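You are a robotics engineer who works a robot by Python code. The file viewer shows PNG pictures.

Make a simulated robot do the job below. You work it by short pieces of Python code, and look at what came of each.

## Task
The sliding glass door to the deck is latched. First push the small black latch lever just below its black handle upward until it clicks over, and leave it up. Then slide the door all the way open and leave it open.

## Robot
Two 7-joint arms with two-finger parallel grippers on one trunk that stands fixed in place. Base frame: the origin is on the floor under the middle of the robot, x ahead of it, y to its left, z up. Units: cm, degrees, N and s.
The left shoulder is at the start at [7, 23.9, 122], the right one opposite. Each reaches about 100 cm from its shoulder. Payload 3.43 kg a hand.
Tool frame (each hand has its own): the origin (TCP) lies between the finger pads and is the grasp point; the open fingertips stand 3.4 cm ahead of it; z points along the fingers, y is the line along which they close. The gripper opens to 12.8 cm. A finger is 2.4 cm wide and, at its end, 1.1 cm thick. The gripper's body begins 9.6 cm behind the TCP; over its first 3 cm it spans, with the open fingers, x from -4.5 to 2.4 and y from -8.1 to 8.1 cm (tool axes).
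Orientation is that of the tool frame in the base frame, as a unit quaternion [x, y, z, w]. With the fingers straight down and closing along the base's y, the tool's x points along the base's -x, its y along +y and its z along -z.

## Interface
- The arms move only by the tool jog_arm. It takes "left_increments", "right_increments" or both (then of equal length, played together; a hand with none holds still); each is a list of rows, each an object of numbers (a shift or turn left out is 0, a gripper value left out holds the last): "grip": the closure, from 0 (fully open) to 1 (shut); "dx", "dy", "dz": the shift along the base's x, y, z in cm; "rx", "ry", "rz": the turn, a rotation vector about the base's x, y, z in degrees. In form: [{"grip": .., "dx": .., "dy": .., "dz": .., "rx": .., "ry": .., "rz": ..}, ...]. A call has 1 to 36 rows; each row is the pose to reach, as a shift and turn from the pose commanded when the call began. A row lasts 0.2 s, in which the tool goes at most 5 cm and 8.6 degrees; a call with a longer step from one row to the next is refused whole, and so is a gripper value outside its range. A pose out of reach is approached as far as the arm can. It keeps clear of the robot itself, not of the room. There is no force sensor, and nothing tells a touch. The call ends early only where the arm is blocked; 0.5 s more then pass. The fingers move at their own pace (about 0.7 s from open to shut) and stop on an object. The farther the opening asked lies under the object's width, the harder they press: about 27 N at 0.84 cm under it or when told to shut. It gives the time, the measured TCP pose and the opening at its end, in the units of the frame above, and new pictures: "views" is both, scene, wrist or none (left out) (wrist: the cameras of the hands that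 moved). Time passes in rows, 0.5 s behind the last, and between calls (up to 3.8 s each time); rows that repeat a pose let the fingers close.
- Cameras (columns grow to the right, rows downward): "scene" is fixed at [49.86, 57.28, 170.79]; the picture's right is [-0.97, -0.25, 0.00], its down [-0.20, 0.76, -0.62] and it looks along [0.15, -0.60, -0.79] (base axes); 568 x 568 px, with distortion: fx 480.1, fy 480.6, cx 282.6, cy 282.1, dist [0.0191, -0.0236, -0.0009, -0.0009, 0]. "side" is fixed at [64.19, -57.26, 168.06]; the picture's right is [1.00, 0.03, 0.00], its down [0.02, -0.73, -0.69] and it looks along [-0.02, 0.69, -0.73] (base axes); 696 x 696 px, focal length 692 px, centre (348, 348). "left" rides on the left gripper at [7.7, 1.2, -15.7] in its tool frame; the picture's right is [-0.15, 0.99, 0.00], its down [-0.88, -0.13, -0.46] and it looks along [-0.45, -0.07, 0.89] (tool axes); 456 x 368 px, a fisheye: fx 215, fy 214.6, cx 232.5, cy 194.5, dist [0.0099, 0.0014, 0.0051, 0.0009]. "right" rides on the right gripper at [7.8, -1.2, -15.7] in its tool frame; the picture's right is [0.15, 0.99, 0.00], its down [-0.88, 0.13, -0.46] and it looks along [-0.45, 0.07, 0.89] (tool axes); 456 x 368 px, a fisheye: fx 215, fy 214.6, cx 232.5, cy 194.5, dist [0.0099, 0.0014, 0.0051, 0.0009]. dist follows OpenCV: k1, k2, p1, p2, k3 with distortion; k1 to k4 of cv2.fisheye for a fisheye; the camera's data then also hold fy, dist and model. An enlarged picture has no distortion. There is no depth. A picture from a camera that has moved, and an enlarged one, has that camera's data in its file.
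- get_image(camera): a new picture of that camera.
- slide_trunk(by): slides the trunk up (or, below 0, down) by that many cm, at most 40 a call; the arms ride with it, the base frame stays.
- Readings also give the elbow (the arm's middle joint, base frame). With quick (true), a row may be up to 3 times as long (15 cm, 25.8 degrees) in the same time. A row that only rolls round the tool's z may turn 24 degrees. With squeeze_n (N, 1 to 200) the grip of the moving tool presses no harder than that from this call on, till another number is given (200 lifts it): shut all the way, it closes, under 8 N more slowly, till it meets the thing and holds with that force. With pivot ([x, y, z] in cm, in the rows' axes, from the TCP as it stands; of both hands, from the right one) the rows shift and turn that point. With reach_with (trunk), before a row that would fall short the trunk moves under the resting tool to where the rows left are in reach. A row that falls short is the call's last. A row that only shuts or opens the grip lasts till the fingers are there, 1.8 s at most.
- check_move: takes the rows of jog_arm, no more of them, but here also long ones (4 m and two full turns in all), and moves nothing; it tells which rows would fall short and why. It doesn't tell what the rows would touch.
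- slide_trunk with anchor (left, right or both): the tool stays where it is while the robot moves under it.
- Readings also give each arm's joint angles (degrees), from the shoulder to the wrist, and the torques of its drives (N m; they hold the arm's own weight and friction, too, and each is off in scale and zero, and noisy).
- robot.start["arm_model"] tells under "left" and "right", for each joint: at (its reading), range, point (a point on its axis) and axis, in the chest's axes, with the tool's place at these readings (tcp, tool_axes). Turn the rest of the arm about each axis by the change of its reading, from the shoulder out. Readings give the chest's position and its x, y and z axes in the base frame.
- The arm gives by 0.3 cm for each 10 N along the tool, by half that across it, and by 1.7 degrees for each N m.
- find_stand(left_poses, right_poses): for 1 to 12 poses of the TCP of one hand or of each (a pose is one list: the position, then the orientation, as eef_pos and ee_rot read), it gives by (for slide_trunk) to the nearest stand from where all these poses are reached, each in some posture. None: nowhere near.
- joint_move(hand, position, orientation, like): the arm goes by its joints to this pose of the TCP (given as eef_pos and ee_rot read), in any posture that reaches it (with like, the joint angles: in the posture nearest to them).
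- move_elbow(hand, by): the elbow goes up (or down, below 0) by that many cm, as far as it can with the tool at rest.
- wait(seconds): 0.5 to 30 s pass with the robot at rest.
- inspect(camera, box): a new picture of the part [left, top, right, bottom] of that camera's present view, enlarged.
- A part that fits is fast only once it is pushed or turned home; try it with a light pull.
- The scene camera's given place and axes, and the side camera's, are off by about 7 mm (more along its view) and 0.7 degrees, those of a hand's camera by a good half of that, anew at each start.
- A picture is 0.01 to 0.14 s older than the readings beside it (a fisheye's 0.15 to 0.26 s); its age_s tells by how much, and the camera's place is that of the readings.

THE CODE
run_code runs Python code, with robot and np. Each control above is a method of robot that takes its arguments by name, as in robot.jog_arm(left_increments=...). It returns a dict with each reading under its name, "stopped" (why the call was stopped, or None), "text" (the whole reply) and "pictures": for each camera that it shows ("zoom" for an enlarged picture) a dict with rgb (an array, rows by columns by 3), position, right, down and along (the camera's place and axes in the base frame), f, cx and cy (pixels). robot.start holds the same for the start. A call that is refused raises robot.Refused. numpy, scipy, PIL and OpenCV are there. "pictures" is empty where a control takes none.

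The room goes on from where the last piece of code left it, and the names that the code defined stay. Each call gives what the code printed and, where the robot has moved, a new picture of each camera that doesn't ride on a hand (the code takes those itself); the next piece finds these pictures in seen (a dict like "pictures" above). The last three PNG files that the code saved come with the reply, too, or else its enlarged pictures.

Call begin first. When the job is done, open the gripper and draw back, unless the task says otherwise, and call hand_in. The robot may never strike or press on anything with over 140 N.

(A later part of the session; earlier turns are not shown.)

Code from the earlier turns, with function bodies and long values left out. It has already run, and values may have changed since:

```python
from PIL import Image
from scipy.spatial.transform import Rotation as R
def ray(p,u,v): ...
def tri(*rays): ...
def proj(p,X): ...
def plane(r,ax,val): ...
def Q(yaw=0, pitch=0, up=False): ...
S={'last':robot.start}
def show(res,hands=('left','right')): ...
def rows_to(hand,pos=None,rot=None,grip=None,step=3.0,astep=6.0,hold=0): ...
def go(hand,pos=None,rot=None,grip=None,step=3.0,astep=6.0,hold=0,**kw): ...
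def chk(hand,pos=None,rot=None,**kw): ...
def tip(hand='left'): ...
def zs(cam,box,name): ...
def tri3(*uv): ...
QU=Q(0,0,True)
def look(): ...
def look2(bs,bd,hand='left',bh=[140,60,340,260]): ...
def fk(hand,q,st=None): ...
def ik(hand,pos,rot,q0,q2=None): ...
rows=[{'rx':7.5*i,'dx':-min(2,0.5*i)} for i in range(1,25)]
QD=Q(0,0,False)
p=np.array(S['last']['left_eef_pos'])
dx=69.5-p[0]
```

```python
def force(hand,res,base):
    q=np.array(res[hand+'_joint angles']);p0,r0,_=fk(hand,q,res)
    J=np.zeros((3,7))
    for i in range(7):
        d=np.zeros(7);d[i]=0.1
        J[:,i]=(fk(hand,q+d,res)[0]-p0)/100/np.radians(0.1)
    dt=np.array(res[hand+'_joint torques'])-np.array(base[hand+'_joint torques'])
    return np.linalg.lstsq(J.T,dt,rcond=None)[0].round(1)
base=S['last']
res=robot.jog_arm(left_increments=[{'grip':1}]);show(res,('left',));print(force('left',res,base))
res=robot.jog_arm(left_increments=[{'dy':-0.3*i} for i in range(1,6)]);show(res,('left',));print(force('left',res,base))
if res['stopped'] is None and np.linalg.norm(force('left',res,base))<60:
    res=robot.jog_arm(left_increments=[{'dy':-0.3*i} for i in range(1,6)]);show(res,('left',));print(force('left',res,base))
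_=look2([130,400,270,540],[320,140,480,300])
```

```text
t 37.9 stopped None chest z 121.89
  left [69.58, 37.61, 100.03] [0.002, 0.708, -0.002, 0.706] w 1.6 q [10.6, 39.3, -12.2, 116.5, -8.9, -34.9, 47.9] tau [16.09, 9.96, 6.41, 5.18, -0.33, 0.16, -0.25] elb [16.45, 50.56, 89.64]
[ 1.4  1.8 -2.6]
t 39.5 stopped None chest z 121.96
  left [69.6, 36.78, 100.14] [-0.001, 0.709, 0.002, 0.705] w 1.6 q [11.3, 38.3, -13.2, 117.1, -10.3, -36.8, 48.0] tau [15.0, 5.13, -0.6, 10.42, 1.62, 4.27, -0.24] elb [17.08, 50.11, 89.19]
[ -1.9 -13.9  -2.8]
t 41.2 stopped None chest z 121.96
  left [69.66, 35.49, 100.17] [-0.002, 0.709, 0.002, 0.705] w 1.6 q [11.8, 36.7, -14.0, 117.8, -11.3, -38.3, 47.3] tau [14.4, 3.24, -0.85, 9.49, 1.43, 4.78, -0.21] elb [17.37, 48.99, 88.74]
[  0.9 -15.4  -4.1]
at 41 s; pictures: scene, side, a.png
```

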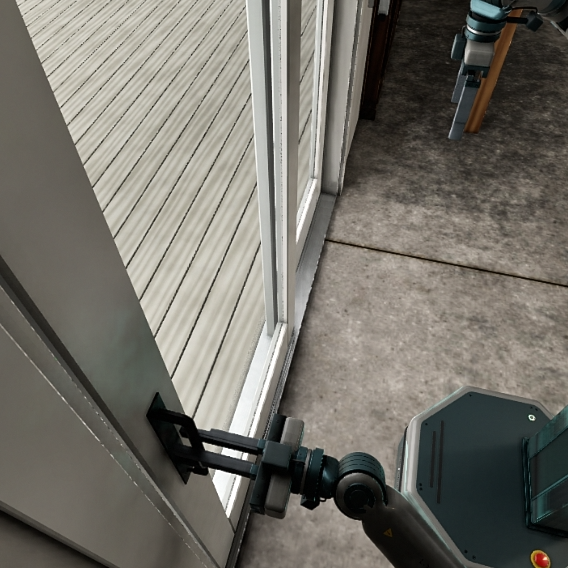

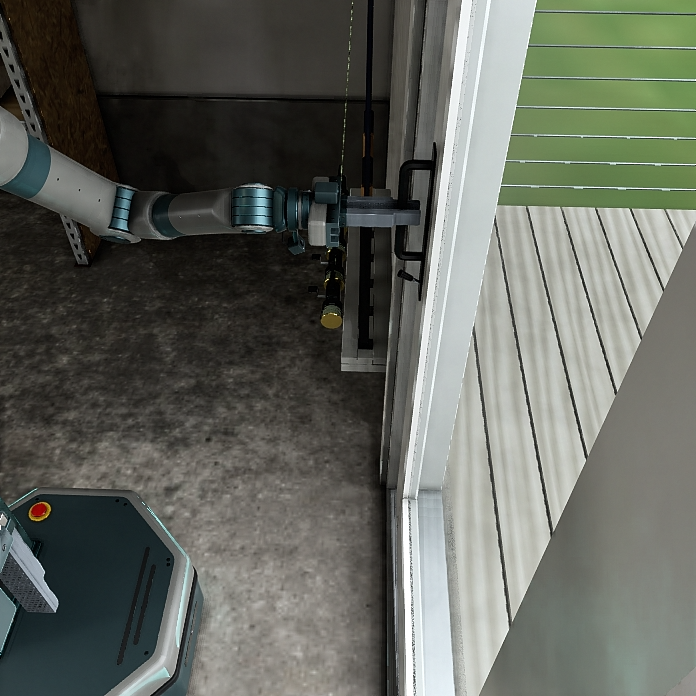

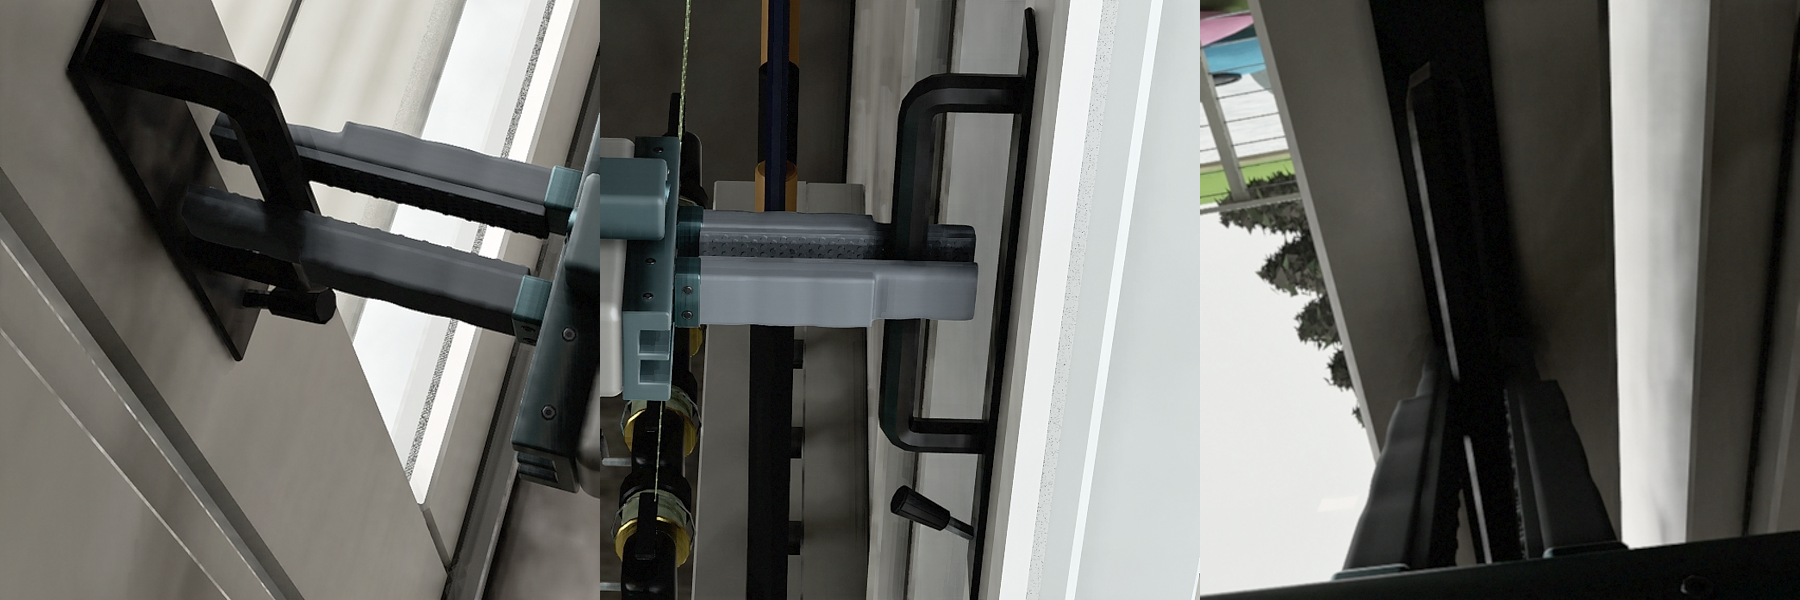

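```python
def ramp(d,n):
    s=np.linspace(0,1,n+1)[1:]; return d*(0.5*s+0.5*(3*s**2-2*s**3))
for k in range(4):
    prev=S['last']
    res=robot.jog_arm(left_increments=[{'dy':float(y)} for y in ramp(-10,10)]);show(res,('left',));F=force('left',res,prev);print('dF',F)
    if res['stopped'] or np.linalg.norm(F)>25: break
L=robot.get_image(camera='left')['pictures']['left']
Image.fromarray(L['rgb'][::-1,::-1]).resize((912,736),Image.LANCZOS).save('a.png')
```

```text
t 43.7 stopped None chest z 121.95
  left [69.54, 25.23, 100.19] [-0.003, 0.709, 0.003, 0.706] w 1.6 q [15.5, 25.2, -21.3, 120.5, -20.0, -47.1, 43.6] tau [16.44, 1.37, -1.92, 8.21, 1.81, 3.61, -0.23] elb [20.42, 41.04, 84.84]
dF [ 9.6 -3.4 -0.5]
t 46.2 stopped None chest z 121.99
  left [69.61, 15.22, 100.15] [-0.003, 0.709, 0.004, 0.706] w 1.6 q [17.6, 13.1, -27.7, 118.9, -29.7, -51.7, 40.6] tau [18.87, -4.15, -2.44, 8.05, 1.84, 3.5, -0.35] elb [22.63, 32.09, 83.01]
dF [ 8.2 -6.8  1.9]
t 48.7 stopped None chest z 121.94
  left [69.56, 5.26, 100.19] [-0.003, 0.708, 0.003, 0.706] w 1.6 q [19.0, 1.4, -33.6, 113.0, -40.8, -53.3, 40.8] tau [16.22, -6.86, -3.82, 5.82, 2.54, 3.33, -0.25] elb [23.43, 23.32, 82.46]
dF [ 1.5 -4.6 -3.9]
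t 51.3 stopped None chest z 121.92
  left [69.58, -4.92, 100.05] [-0.003, 0.707, 0.003, 0.707] w 1.6 q [22.1, -7.6, -41.1, 103.3, -51.9, -56.2, 47.1] tau [19.08, -10.56, -2.98, 5.88, 1.69, 3.75, -0.17] elb [25.34, 16.04, 83.72]
dF [ 6.3 -3.8  3.3]
at 51 s; pictures: scene, side, a.png
```

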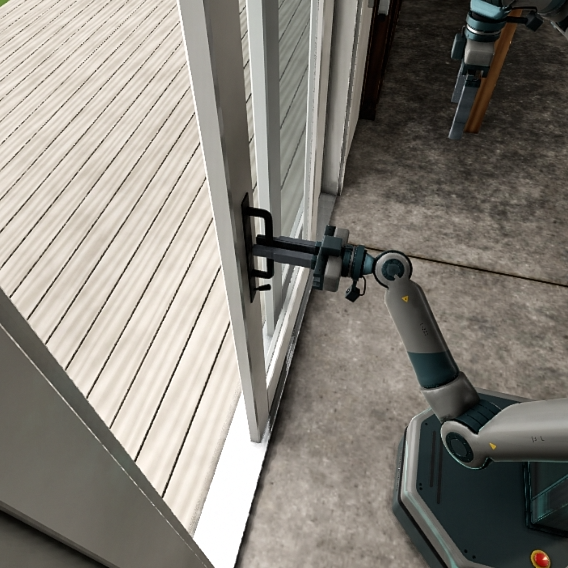

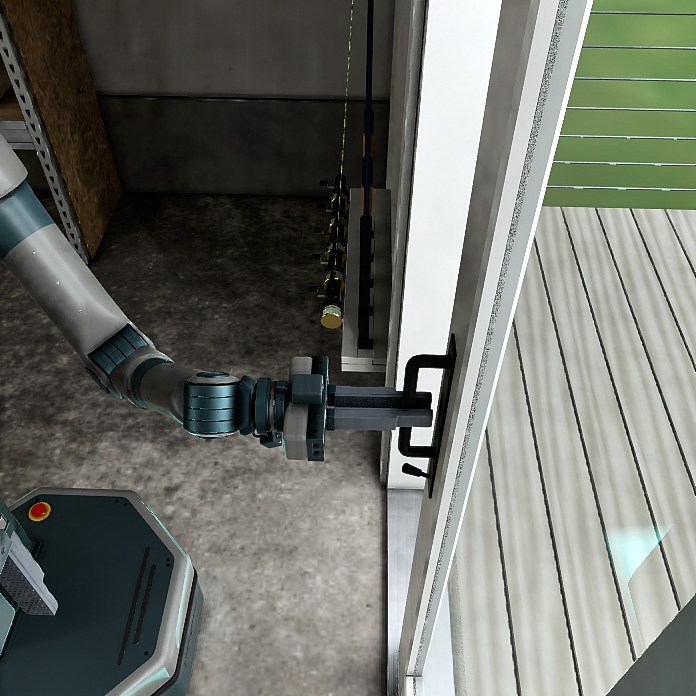

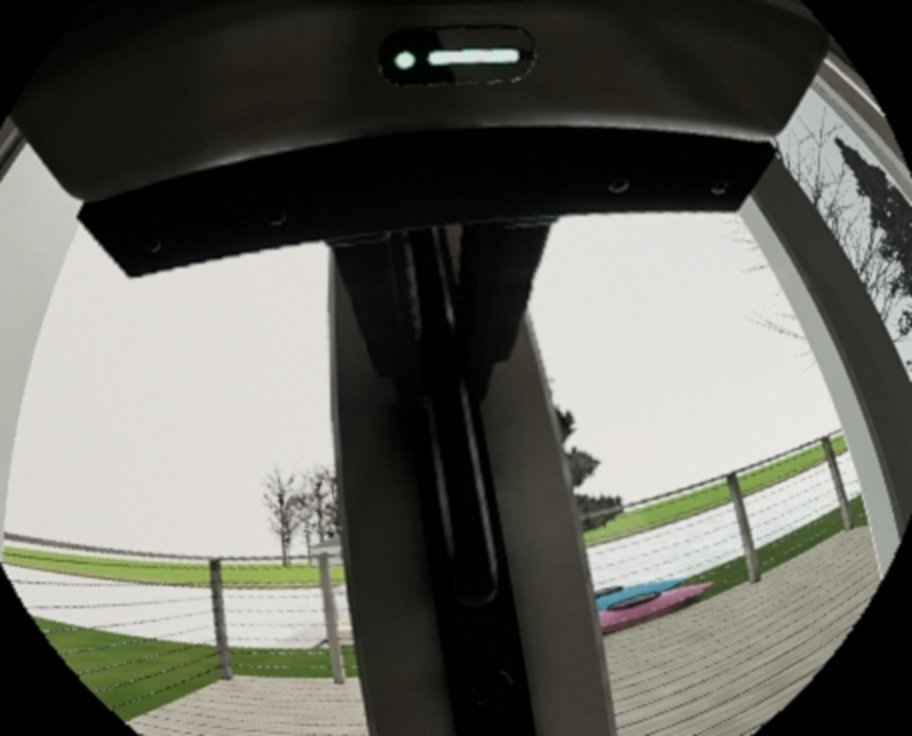

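```python
show(robot.jog_arm(left_increments=[{'dy':0.3},{'dy':0.6}]),('left',))
show(robot.jog_arm(left_increments=[{'grip':0.5}]),('left',))
y=S['last']['left_eef_pos'][1]
go('left',[61,y,100],QD,step=2)
chk('left',[57,42,100],QD)
go('left',[57,42,100],QD,step=4)
for up in (False,True):
    chk('right',[58,-20,100],Q(0,0,up))
print(S['last']['right_eef_pos'],S['last']['right_joint angles'])
```

```text
t 52.0 stopped None chest z 122.0
  left [69.58, -4.92, 100.05] [-0.002, 0.707, 0.002, 0.707] w 1.6 q [22.1, -7.3, -40.9, 103.7, -51.2, -56.1, 46.8] tau [18.17, -7.48, 0.44, 6.95, 0.56, 1.87, -0.35] elb [25.31, 16.24, 83.8]
t 53.3 stopped None chest z 122.03
  left [69.5, -4.83, 99.94] [0.0, 0.709, 0.001, 0.706] w 6.44 q [22.0, -7.2, -40.9, 103.9, -50.8, -56.0, 46.5] tau [20.2, -6.65, 2.0, 7.62, -0.49, 1.07, -0.16] elb [25.18, 16.48, 83.93]
t 54.9 stopped None chest z 122.02
  left [61.1, -5.01, 100.03] [-0.001, 0.707, -0.002, 0.708] w 6.44 q [13.4, -6.5, -45.9, 115.6, -55.6, -60.2, 43.4] tau [14.8, -6.59, 1.71, 7.4, -0.54, 1.13, -0.21] elb [18.59, 16.83, 81.19]
every row is in reach
t 57.9 stopped None chest z 121.82
  left [56.91, 41.84, 100.04] [0.001, 0.707, -0.003, 0.707] w 6.44 q [-14.4, 49.7, 1.1, 131.0, -18.2, -32.6, 64.5] tau [8.14, 11.89, 6.29, 6.21, -0.49, 0.61, -0.36] elb [3.06, 56.64, 94.37]
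right hand would fall short: row 5, 6, 7, 8, 9, 10, 11, 12, 13, 14, 15, 16 (row 5: joint 4 at its end (1 is at the shoulder); short by 1.9 cm and 5.0 degrees; another posture of the arm reaches the last pose; with reach_with the robot looks for a place from which the rows are in reach)
right hand would fall short: row 20, 29, 30 (row 20: joint 5 at its end (1 is at the shoulder); short by 1.0 cm and 6.0 degrees; another posture of the arm reaches the last pose; with reach_with the robot looks for a place from which the rows are in reach)
[38.13, -41.84, 113.36] [107.1, 80.2, -79.8, 130.6, -69.5, 108.3, -126.1]
at 58 s; pictures: scene, side
```

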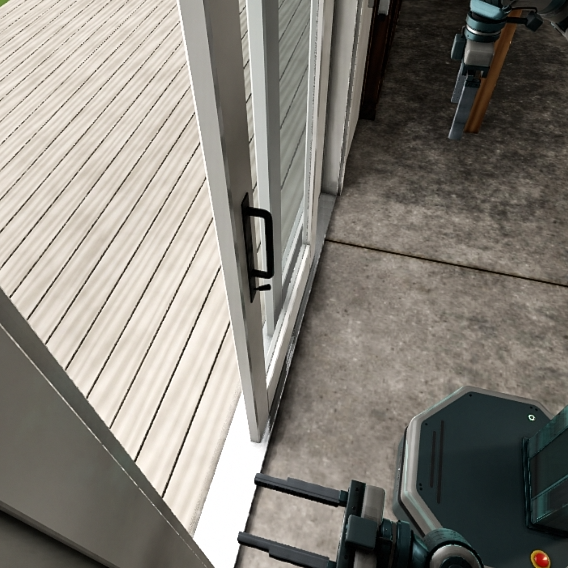

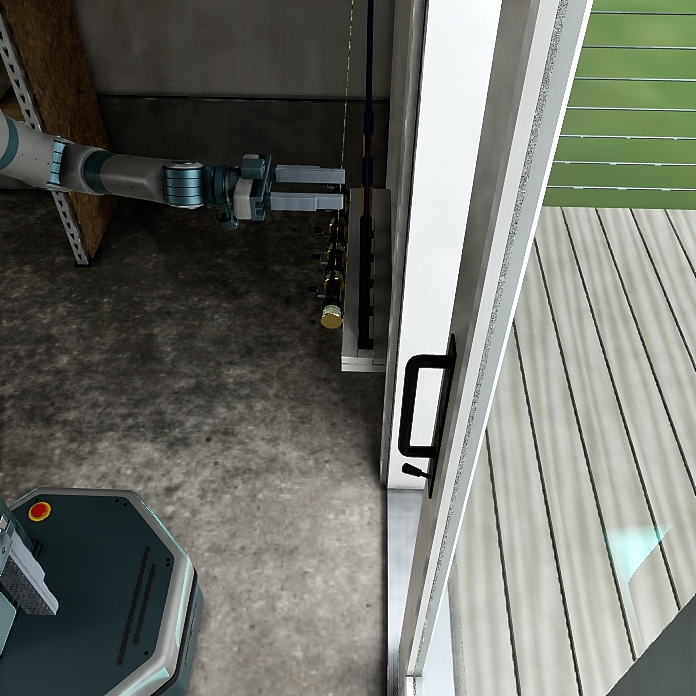

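```python
for tgt in ([60,-42,95],[60,-35,90],[60,-42,85],[60,-50,95]):
    print(tgt);chk('right',tgt,QD)
q0=np.array(S['last']['right_joint angles'])
for seed in ([-5,40,5,130,13,-37,-51],[-5,40,5,130,-150,37,120],[-5,40,5,130,150,37,-120],[20,60,-20,130,-100,37,-51]):
    q,c=ik('right',np.array([58,-35,100]),QD,np.array(seed,float),40);print(q.round(),round(c,3),fk('right',q)[2][3].round())
    print([fk('right',q0+(q-q0)*f)[0].round().tolist() for f in np.linspace(0,1,7)])
```

```text
[60, -42, 95]
right hand would fall short: row 11 (row 11: joint 4, 5 at its end (1 is at the shoulder); short by 0.9 cm and 3.0 degrees; another posture of the arm reaches the last pose; with reach_with the robot looks for a place from which the rows are in reach)
[60, -35, 90]
right hand would fall short: row 6, 7, 8, 9, 10, 11, 12, 13, 14, 15, 16 (row 6: joint 4 at its end (1 is at the shoulder); short by 1.6 cm and 5.0 degrees; another posture of the arm reaches the last pose; with reach_with the robot looks for a place from which the rows are in reach)
[60, -42, 85]
right hand would fall short: row 10 (row 10: joint 5 at its end (1 is at the shoulder); short by 1.2 cm and 3.0 degrees; another posture of the arm reaches the last pose; with reach_with the robot looks for a place from which the rows are in reach)
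[60, -50, 95]
right hand would fall short: row 12, 13, 14, 15, 16 (row 12: joint 3, 5 at its end (1 is at the shoulder); short by 1.4 cm and 4.0 degrees; another posture of the arm reaches the last pose; with reach_with the robot looks for a place from which the rows are in reach)
[ -5.  40.  -8. 134. -17. -41.  52.] 0.0 [  7. -51.  89.]
[[38.0, -42.0, 113.0], [40.0, -27.0, 112.0], [41.0, -15.0, 114.0], [44.0, -10.0, 120.0], [51.0, -12.0, 122.0], [58.0, -22.0, 116.0], [58.0, -35.0, 100.0]]
[  -4.   10.   15.  133. -156.   42.  172.] 4.75 [  7. -33.  80.]
[[38.0, -42.0, 113.0], [47.0, -33.0, 112.0], [53.0, -22.0, 111.0], [57.0, -14.0, 112.0], [61.0, -14.0, 113.0], [62.0, -22.0, 109.0], [58.0, -35.0, 100.0]]
[  -5.   40.   -8.  134.  163.   41. -128.] 0.0 [  7. -51.  89.]
[[38.0, -42.0, 113.0], [27.0, -28.0, 116.0], [23.0, -24.0, 129.0], [31.0, -28.0, 140.0], [48.0, -35.0, 136.0], [59.0, -37.0, 119.0], [58.0, -35.0, 100.0]]
[  -5.   20.   10.  134. -164.   39. -172.] 2.704 [  6. -39.  82.]
[[38.0, -42.0, 113.0], [47.0, -34.0, 111.0], [54.0, -25.0, 110.0], [58.0, -18.0, 110.0], [61.0, -17.0, 110.0], [62.0, -23.0, 107.0], [58.0, -36.0, 100.0]]
at 58 s; pictures: scene, side
```

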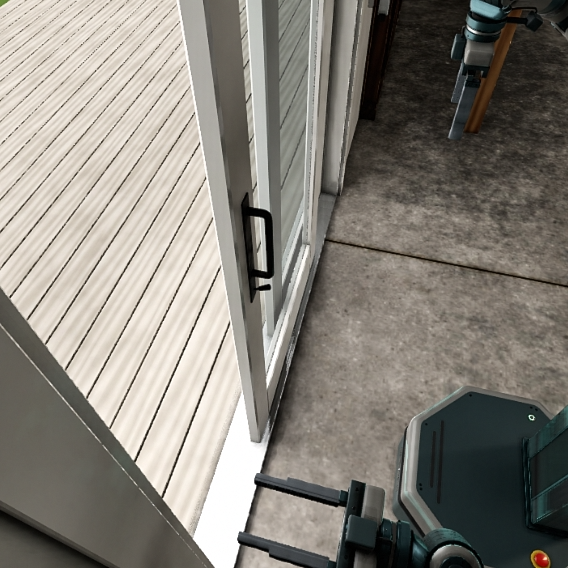

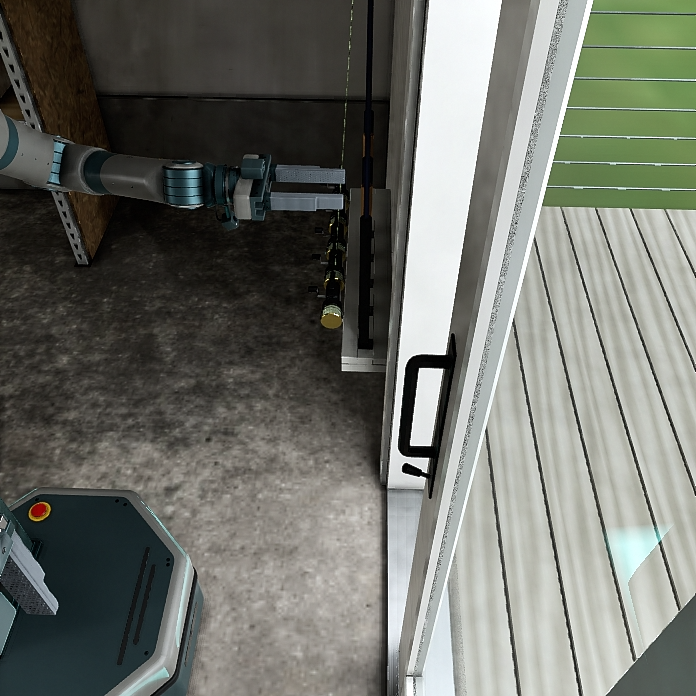

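```python
q1,c=ik('right',np.array([56,-35,100]),QD,np.array([-5,40,-8,134,-17,-41,52.]),40);print(q1.round(),c)
mx=0
for f in np.linspace(0,1,41):
    p,r_,pts=fk('right',q0+(q1-q0)*f)
    mx=max(mx,max((p+r_.apply([0,s*7.5,3.4]))[0] for s in (-1,1)),max(x[0] for x in pts)+7)
print('max x',mx)
if mx<66:
    for f in (0.25,0.5,0.75,1.0):
        qf=q0+(q1-q0)*f;p,r_,_=fk('right',qf)
        res=robot.joint_move(hand='right',position=p.tolist(),orientation=r_.as_quat().tolist(),like=qf.tolist());show(res,('right',))
        if res['stopped']:break
```

```text
[ -9.  40.  -6. 137. -18. -41.  52.] 3.1789612287339185e-27
max x 61.84045564902775
t 60.3 stopped None chest z 122.0
  right [39.78, -20.51, 112.13] [0.298, 0.884, 0.324, -0.16] w 12.76 q [75.6, 70.4, -58.1, 132.9, -56.8, 71.5, -80.8] tau [12.4, 3.03, 8.29, 0.71, 0.73, -0.75, -0.4] elb [23.93, -63.33, 119.54]
t 62.9 stopped None chest z 121.92
  right [42.45, -9.3, 119.42] [0.552, 0.451, 0.436, -0.549] w 12.76 q [101.3, 67.2, -107.1, 134.4, 13.1, 24.9, -94.4] tau [14.24, -2.5, 8.35, 2.27, 0.77, 0.09, -0.44] elb [26.49, -62.25, 124.86]
Traceback (most recent call last):
  File "code25", line 11, in <module>
    res=robot.joint_move(hand='right',position=p.tolist(),orientation=r_.as_quat().tolist(),like=qf.tolist());show(res,('right',))
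Refused: it found no way there; nothing moved
at 63 s; pictures: scene, side
```

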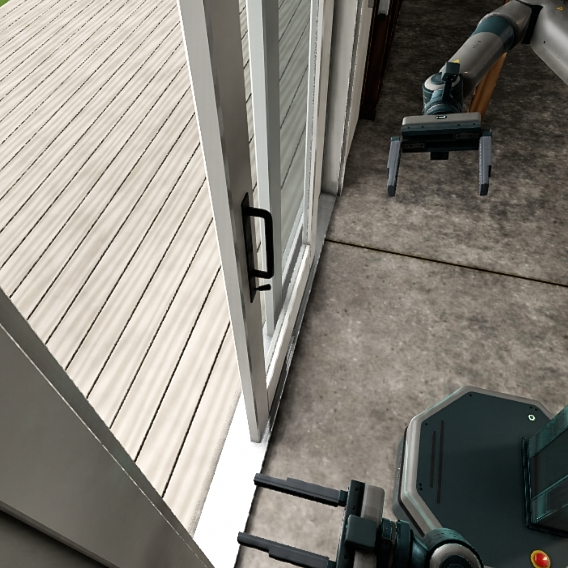

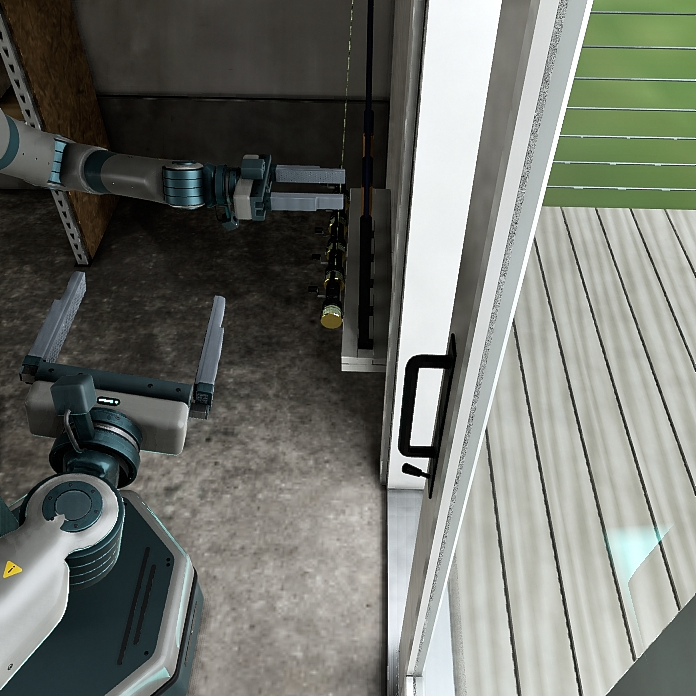

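```python
def long_rows(hand,targets):
    st=S['last'];p0=np.array(st[hand+'_eef_pos']);r0=R.from_quat(st[hand+'_ee_rot'])
    return [dict(zip(('dx','dy','dz','rx','ry','rz'),[float(x) for x in np.r_[np.array(p)-p0,(r_*r0.inv()).as_rotvec(degrees=True)]])) for p,r_ in targets]
for nm,Qx in (('up',QU),('down',QD)):
    print(nm,robot.check_move(right_increments=long_rows('right',[([58,-8,100],Qx),([62,-5,100],Qx),([69.5,-5,100],Qx),([69.5,-25,100],Qx),([69.5,-40,100],Qx),([69.5,-55,100],Qx)]))['text'])
print(rows_to('right',[58,-8,100],QU)[-1])
```

```text
up right hand would fall short: row 1, 2 (row 1: joint 4 at its end (1 is at the shoulder); short by 17.6 cm and 65.0 degrees; another posture of the arm reaches the last pose; with reach_with the robot looks for a place from which the rows are in reach)
down every row is in reach
{'dx': 15.549999999999997, 'dy': 1.3000000000000007, 'dz': -19.42, 'rx': -8.850318319997898, 'ry': -10.475886991017925, 'rz': -90.30937061222346}
at 63 s; pictures: scene, side
```

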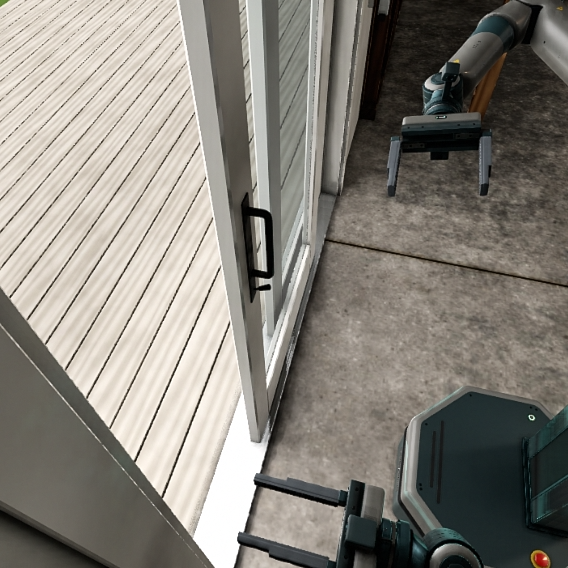

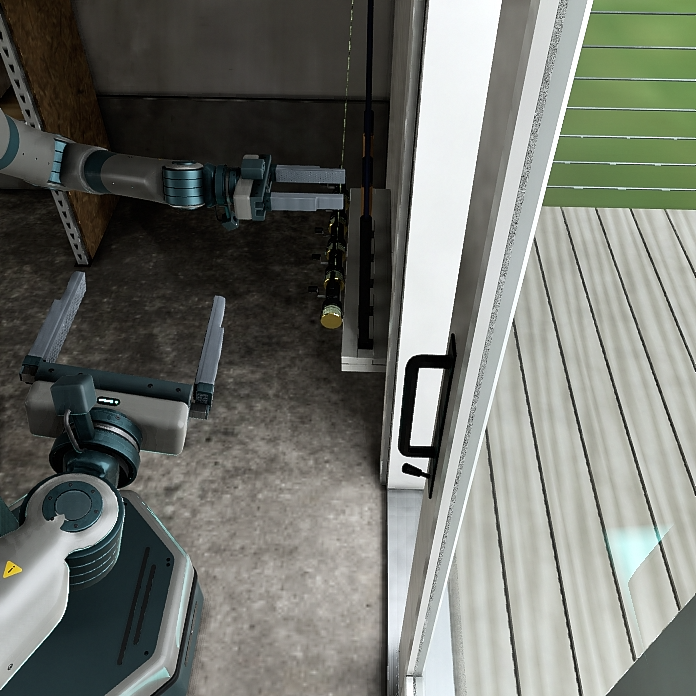

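```python
print(rows_to('right',[58,-8,100],QD)[-1])
c=robot.check_move(right_increments=rows_to('right',[58,-8,100],QD))['text'];print(c)
if 'every row' in c:
    res=go('right',[58,-8,100],QD,grip=0.5)
    Rr=robot.get_image(camera='right')['pictures']['right']
    Image.fromarray(Rr['rgb']).resize((912,736),Image.LANCZOS).save('a.png')
```

```text
{'dx': 15.549999999999997, 'dy': 1.3000000000000007, 'dz': -19.42, 'rx': 120.51244764800069, 'ry': 121.97616158704521, 'rz': -14.149234744097248}
every row is in reach
t 69.9 stopped None chest z 122.0
  right [58.05, -8.0, 100.06] [-0.003, 0.708, 0.003, 0.706] w 6.39 q [28.5, 23.9, -63.7, 131.8, 135.1, 82.3, -117.2] tau [14.13, 0.98, 6.3, 7.58, -0.64, -0.63, -0.38] elb [27.43, -38.51, 87.34]
at 70 s; pictures: scene, side, a.png
```

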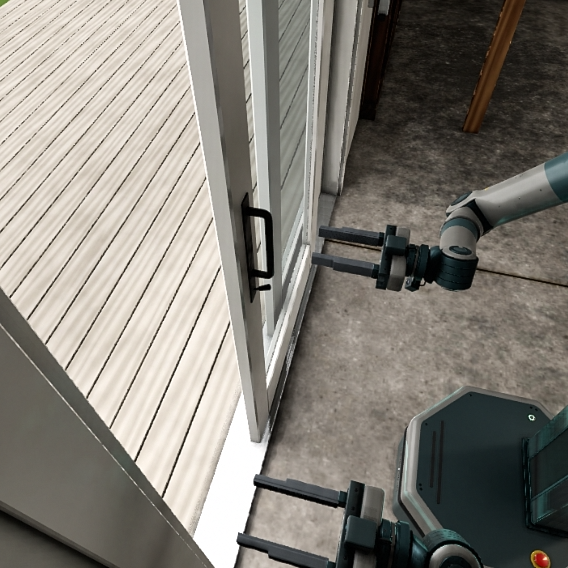

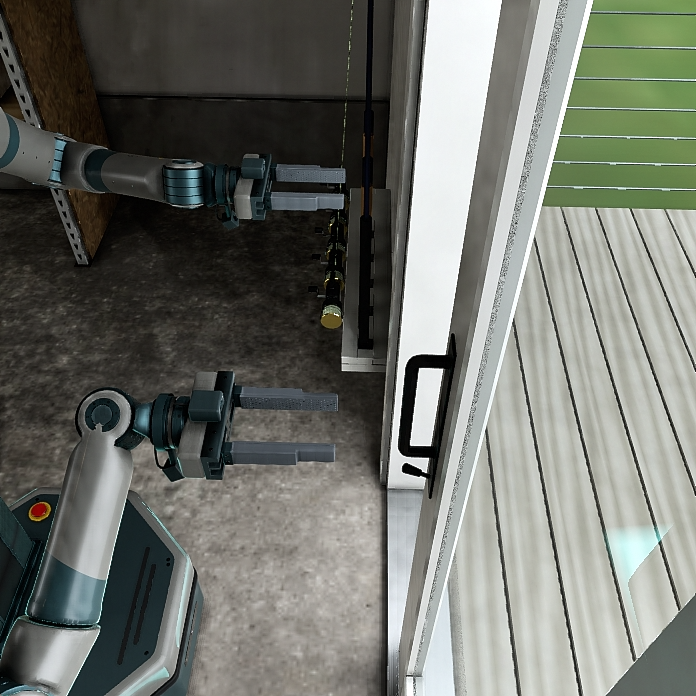

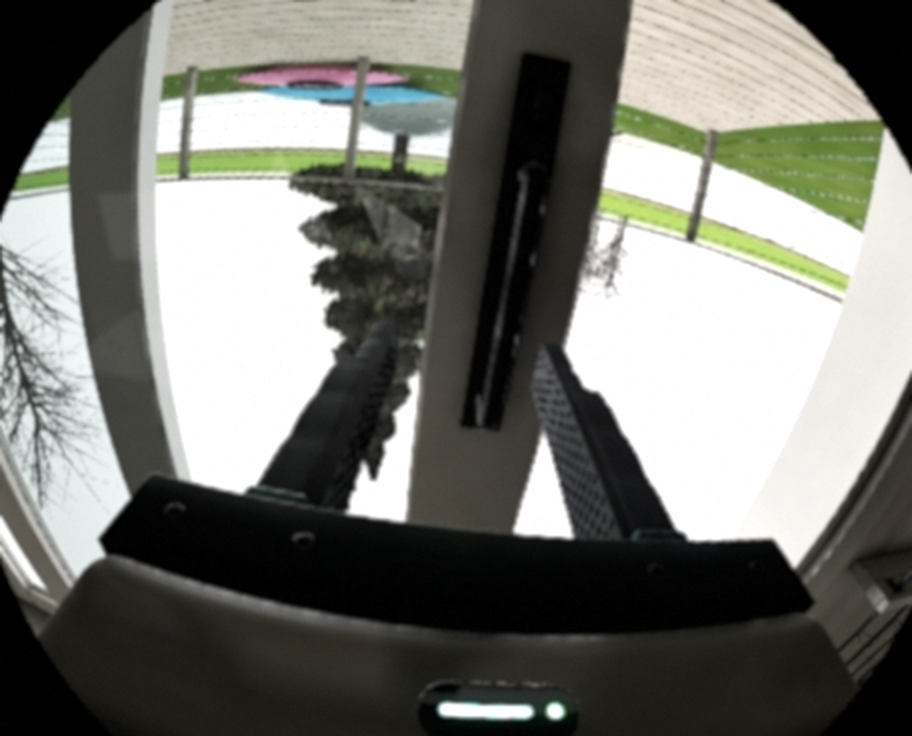

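```python
print(plane(ray(Rr,512/2,285/2),0,70.2))
go('right',[64,-4.95,100],QD,step=2)
go('right',[69.5,-4.95,100],QD,step=1.2)
print(robot.check_move(right_increments=[{'dy':-10.*i} for i in range(1,6)])['text'])
_=look2([220,180,350,310],[330,325,500,495],'right')
```

```text
[70.2  -4.97 98.38]
t 71.1 stopped None chest z 122.0
  right [64.04, -4.76, 100.01] [0.002, 0.708, -0.003, 0.706] w 6.39 q [33.3, 19.0, -62.2, 121.2, 137.8, 78.8, -115.5] tau [16.49, -0.64, 6.87, 6.9, -0.64, -0.6, -0.39] elb [30.91, -35.37, 88.29]
t 72.6 stopped None chest z 122.08
  right [69.49, -4.97, 100.08] [0.0, 0.705, 0.001, 0.709] w 6.39 q [37.4, 19.1, -60.9, 113.2, 141.1, 72.9, -111.8] tau [18.82, -0.59, 7.4, 7.22, -0.68, -0.6, -0.39] elb [33.81, -35.17, 89.84]
every row is in reach
at 73 s; pictures: scene, side, a.png
```

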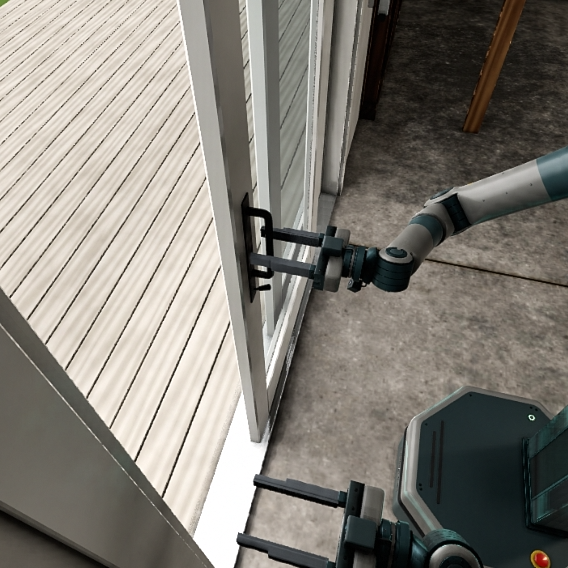

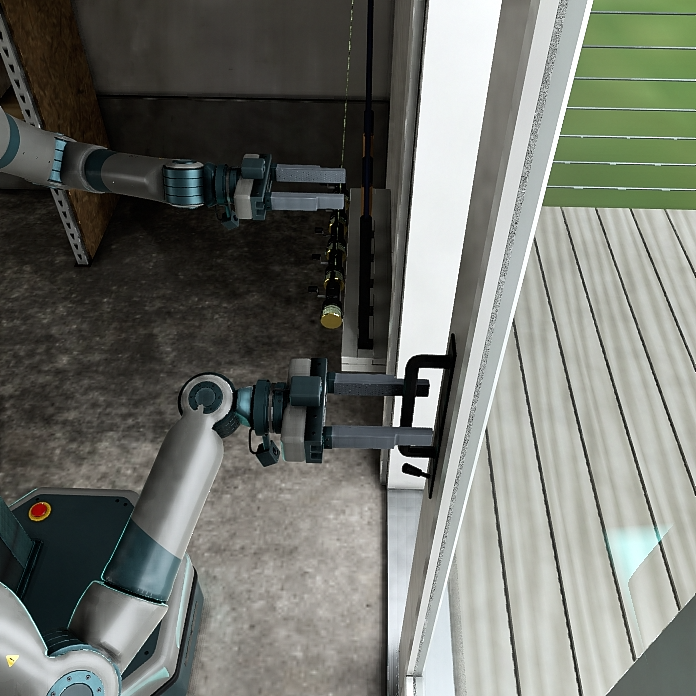

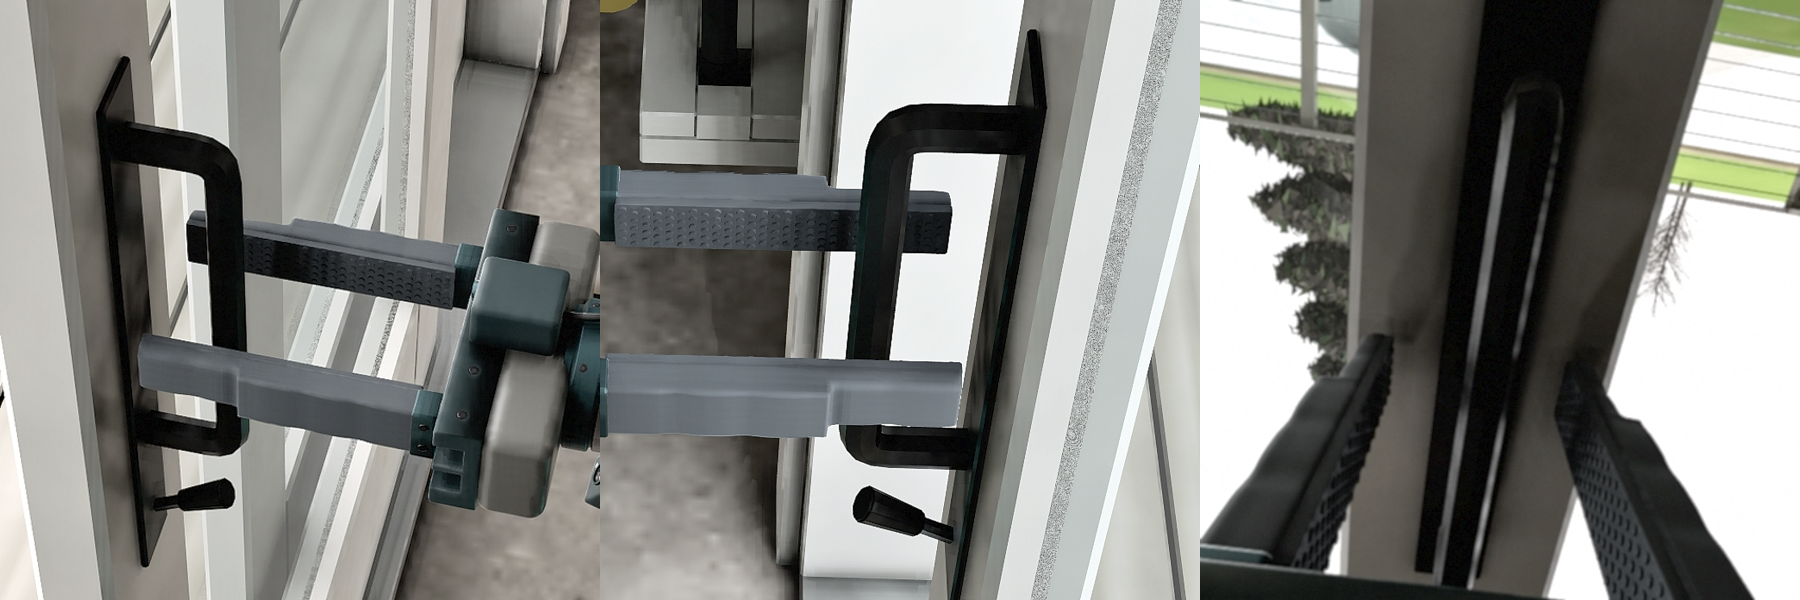

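```python
base=S['last']
show(robot.jog_arm(right_increments=[{'grip':1}]),('right',))
for k in range(2):
    prev=S['last']
    res=robot.jog_arm(right_increments=[{'dy':float(y)} for y in ramp(-10,11)]);show(res,('right',));F=force('right',res,prev);print('dF',F)
    if res['stopped'] or np.linalg.norm(F)>35: break
z=zs('scene',[230,100,400,270],'a.png')
```

```text
t 73.8 stopped None chest z 121.93
  right [69.45, -4.77, 99.93] [-0.003, 0.706, 0.003, 0.709] w 1.57 q [37.4, 19.0, -60.9, 113.3, 141.2, 72.9, -112.0] tau [18.02, 1.55, 8.34, 6.43, -1.32, 0.62, -0.41] elb [33.4, -35.45, 90.09]
t 76.5 stopped None chest z 121.95
  right [69.4, -14.36, 100.0] [-0.006, 0.707, 0.006, 0.708] w 1.57 q [35.4, 32.0, -56.9, 119.0, 146.2, 66.9, -108.4] tau [17.07, 9.38, 11.55, 5.06, -2.25, 2.22, -0.29] elb [30.42, -44.54, 92.14]
dF [ -6.7 -13.8   0.6]
t 79.2 stopped None chest z 121.99
  right [69.31, -24.52, 99.99] [-0.005, 0.707, 0.006, 0.708] w 1.57 q [32.7, 45.1, -52.7, 120.5, 149.4, 58.4, -101.5] tau [16.13, 12.25, 11.96, 2.96, -1.39, 2.81, -0.47] elb [26.21, -52.5, 96.12]
dF [ 0.3 -4.7 -1.9]
at 79 s; pictures: scene, side, a.png
```

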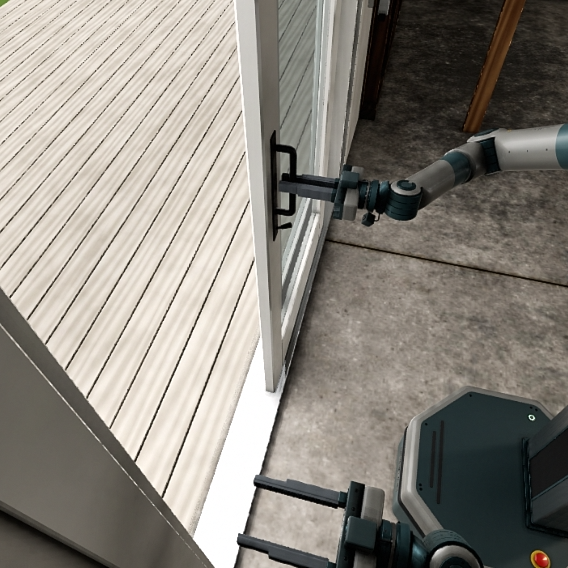

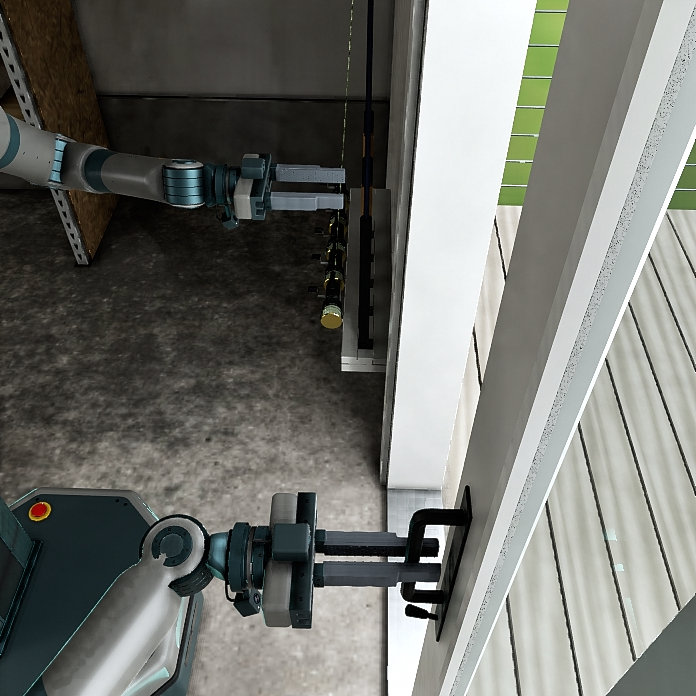

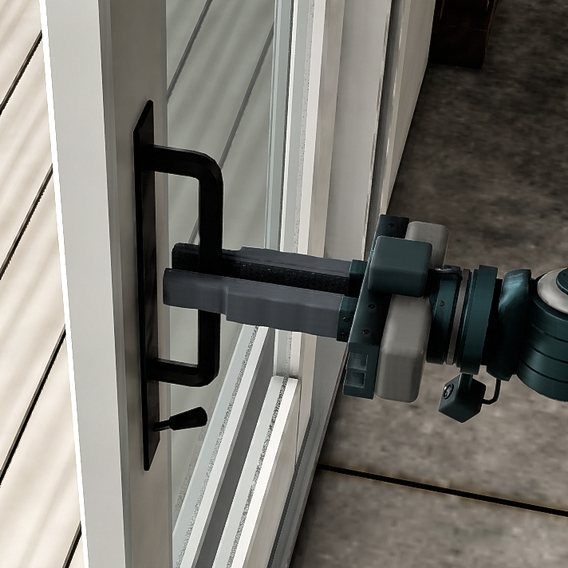

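```python
for k in range(24):
    prev=S['last']
    res=robot.jog_arm(right_increments=[{'dy':-0.4},{'dy':-0.8},{'dy':-1.2}]);S['last']=res
    F=force('right',res,prev);d=res['right_eef_pos'][1]-prev['right_eef_pos'][1]
    print(res['right_eef_pos'],round(d,2),F,res['stopped'],res['right_width'])
    if res['stopped'] or F[1]<-11 or d>-0.55: break
show(res,('right',))
```

```text
[69.39, -25.87, 100.05] -1.35 [-3.7  0.2 -0.2] None 1.57
[69.41, -27.0, 99.97] -1.13 [ 1.5 -0.8 -1. ] None 1.57
[69.47, -28.12, 99.96] -1.12 [ 0.2 -0.8  0.5] None 1.57
[69.39, -29.3, 99.93] -1.18 [ 0.   0.1 -0.2] None 1.57
[69.56, -30.7, 100.03] -1.4 [-0.7 -0.7 -0.2] None 1.57
[69.46, -31.62, 100.05] -0.92 [ 2.1 -1.7 -0.9] None 1.57
[69.23, -32.98, 99.98] -1.36 [-3.6 -1.3  0.5] None 1.57
[69.34, -33.95, 100.01] -0.97 [1.9 1.  1.3] None 1.57
[69.36, -35.53, 100.0] -1.58 [-0.9  1.  -0.8] None 1.57
[69.42, -36.66, 100.09] -1.13 [-1.7 -3.  -0.1] None 1.57
[69.4, -37.65, 100.04] -0.99 [ 1.4 -0.7 -0.1] None 1.57
[69.42, -38.56, 99.99] -0.91 [-1.8 -4.7  0.4] None 1.57
[69.43, -38.57, 99.99] -0.01 [  0.1 -19.4  -3.7] None 1.57
t 94.9 stopped None chest z 121.92
  right [69.43, -38.57, 99.99] [-0.012, 0.707, 0.012, 0.707] w 1.57 q [26.6, 62.2, -45.8, 115.1, 146.8, 41.0, -84.5] tau [11.9, 26.9, 16.33, -10.54, -0.12, 8.91, -0.23] elb [19.01, -61.0, 103.67]
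at 95 s; pictures: scene, side
```

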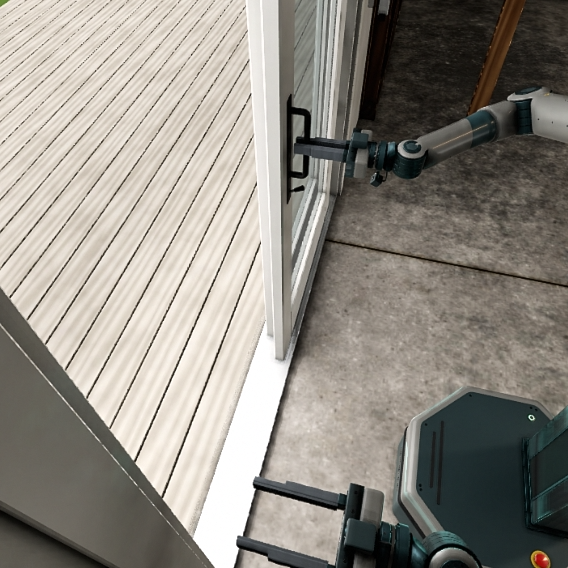

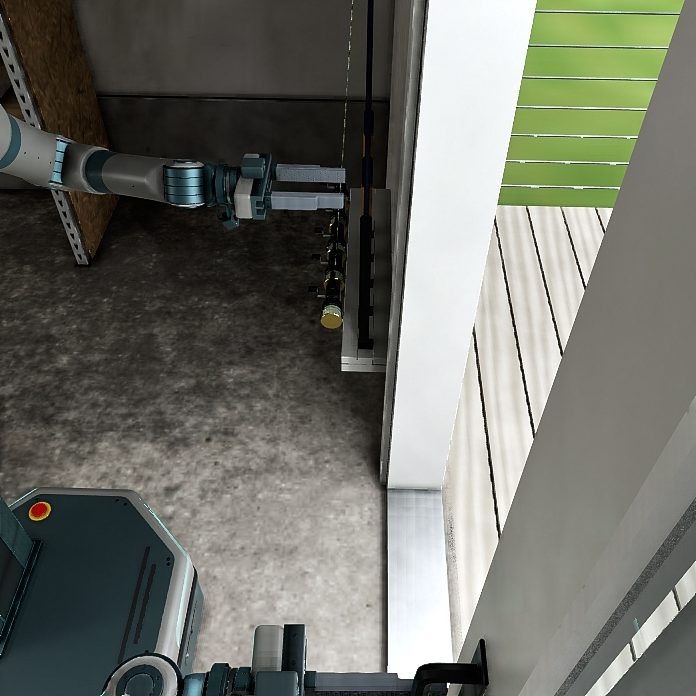

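```python
show(robot.jog_arm(right_increments=[{'dy':0.5},{'dy':1.0},{'dy':1.4}]),('right',))
z1=zs('scene',[280,140,380,240],'a.png')
z2=zs('scene',[230,280,330,380],'b.png')
Rr=robot.get_image(camera='right')['pictures']['right']
Ll=robot.get_image(camera='left')['pictures']['left']
Image.fromarray(np.hstack([Ll['rgb'][::-1,::-1],Rr['rgb'][::-1,::-1]])).resize((1824,736),Image.LANCZOS).save('c.png')
```

```text
t 96.0 stopped None chest z 121.94
  right [69.42, -38.56, 99.99] [-0.006, 0.706, 0.007, 0.708] w 1.57 q [27.5, 61.4, -46.6, 115.7, 147.8, 42.8, -86.3] tau [15.26, 17.63, 13.17, -0.53, -0.56, 3.81, -0.44] elb [19.35, -60.51, 102.85]
at 96 s; pictures: scene, side, a.png, b.png, c.png
```

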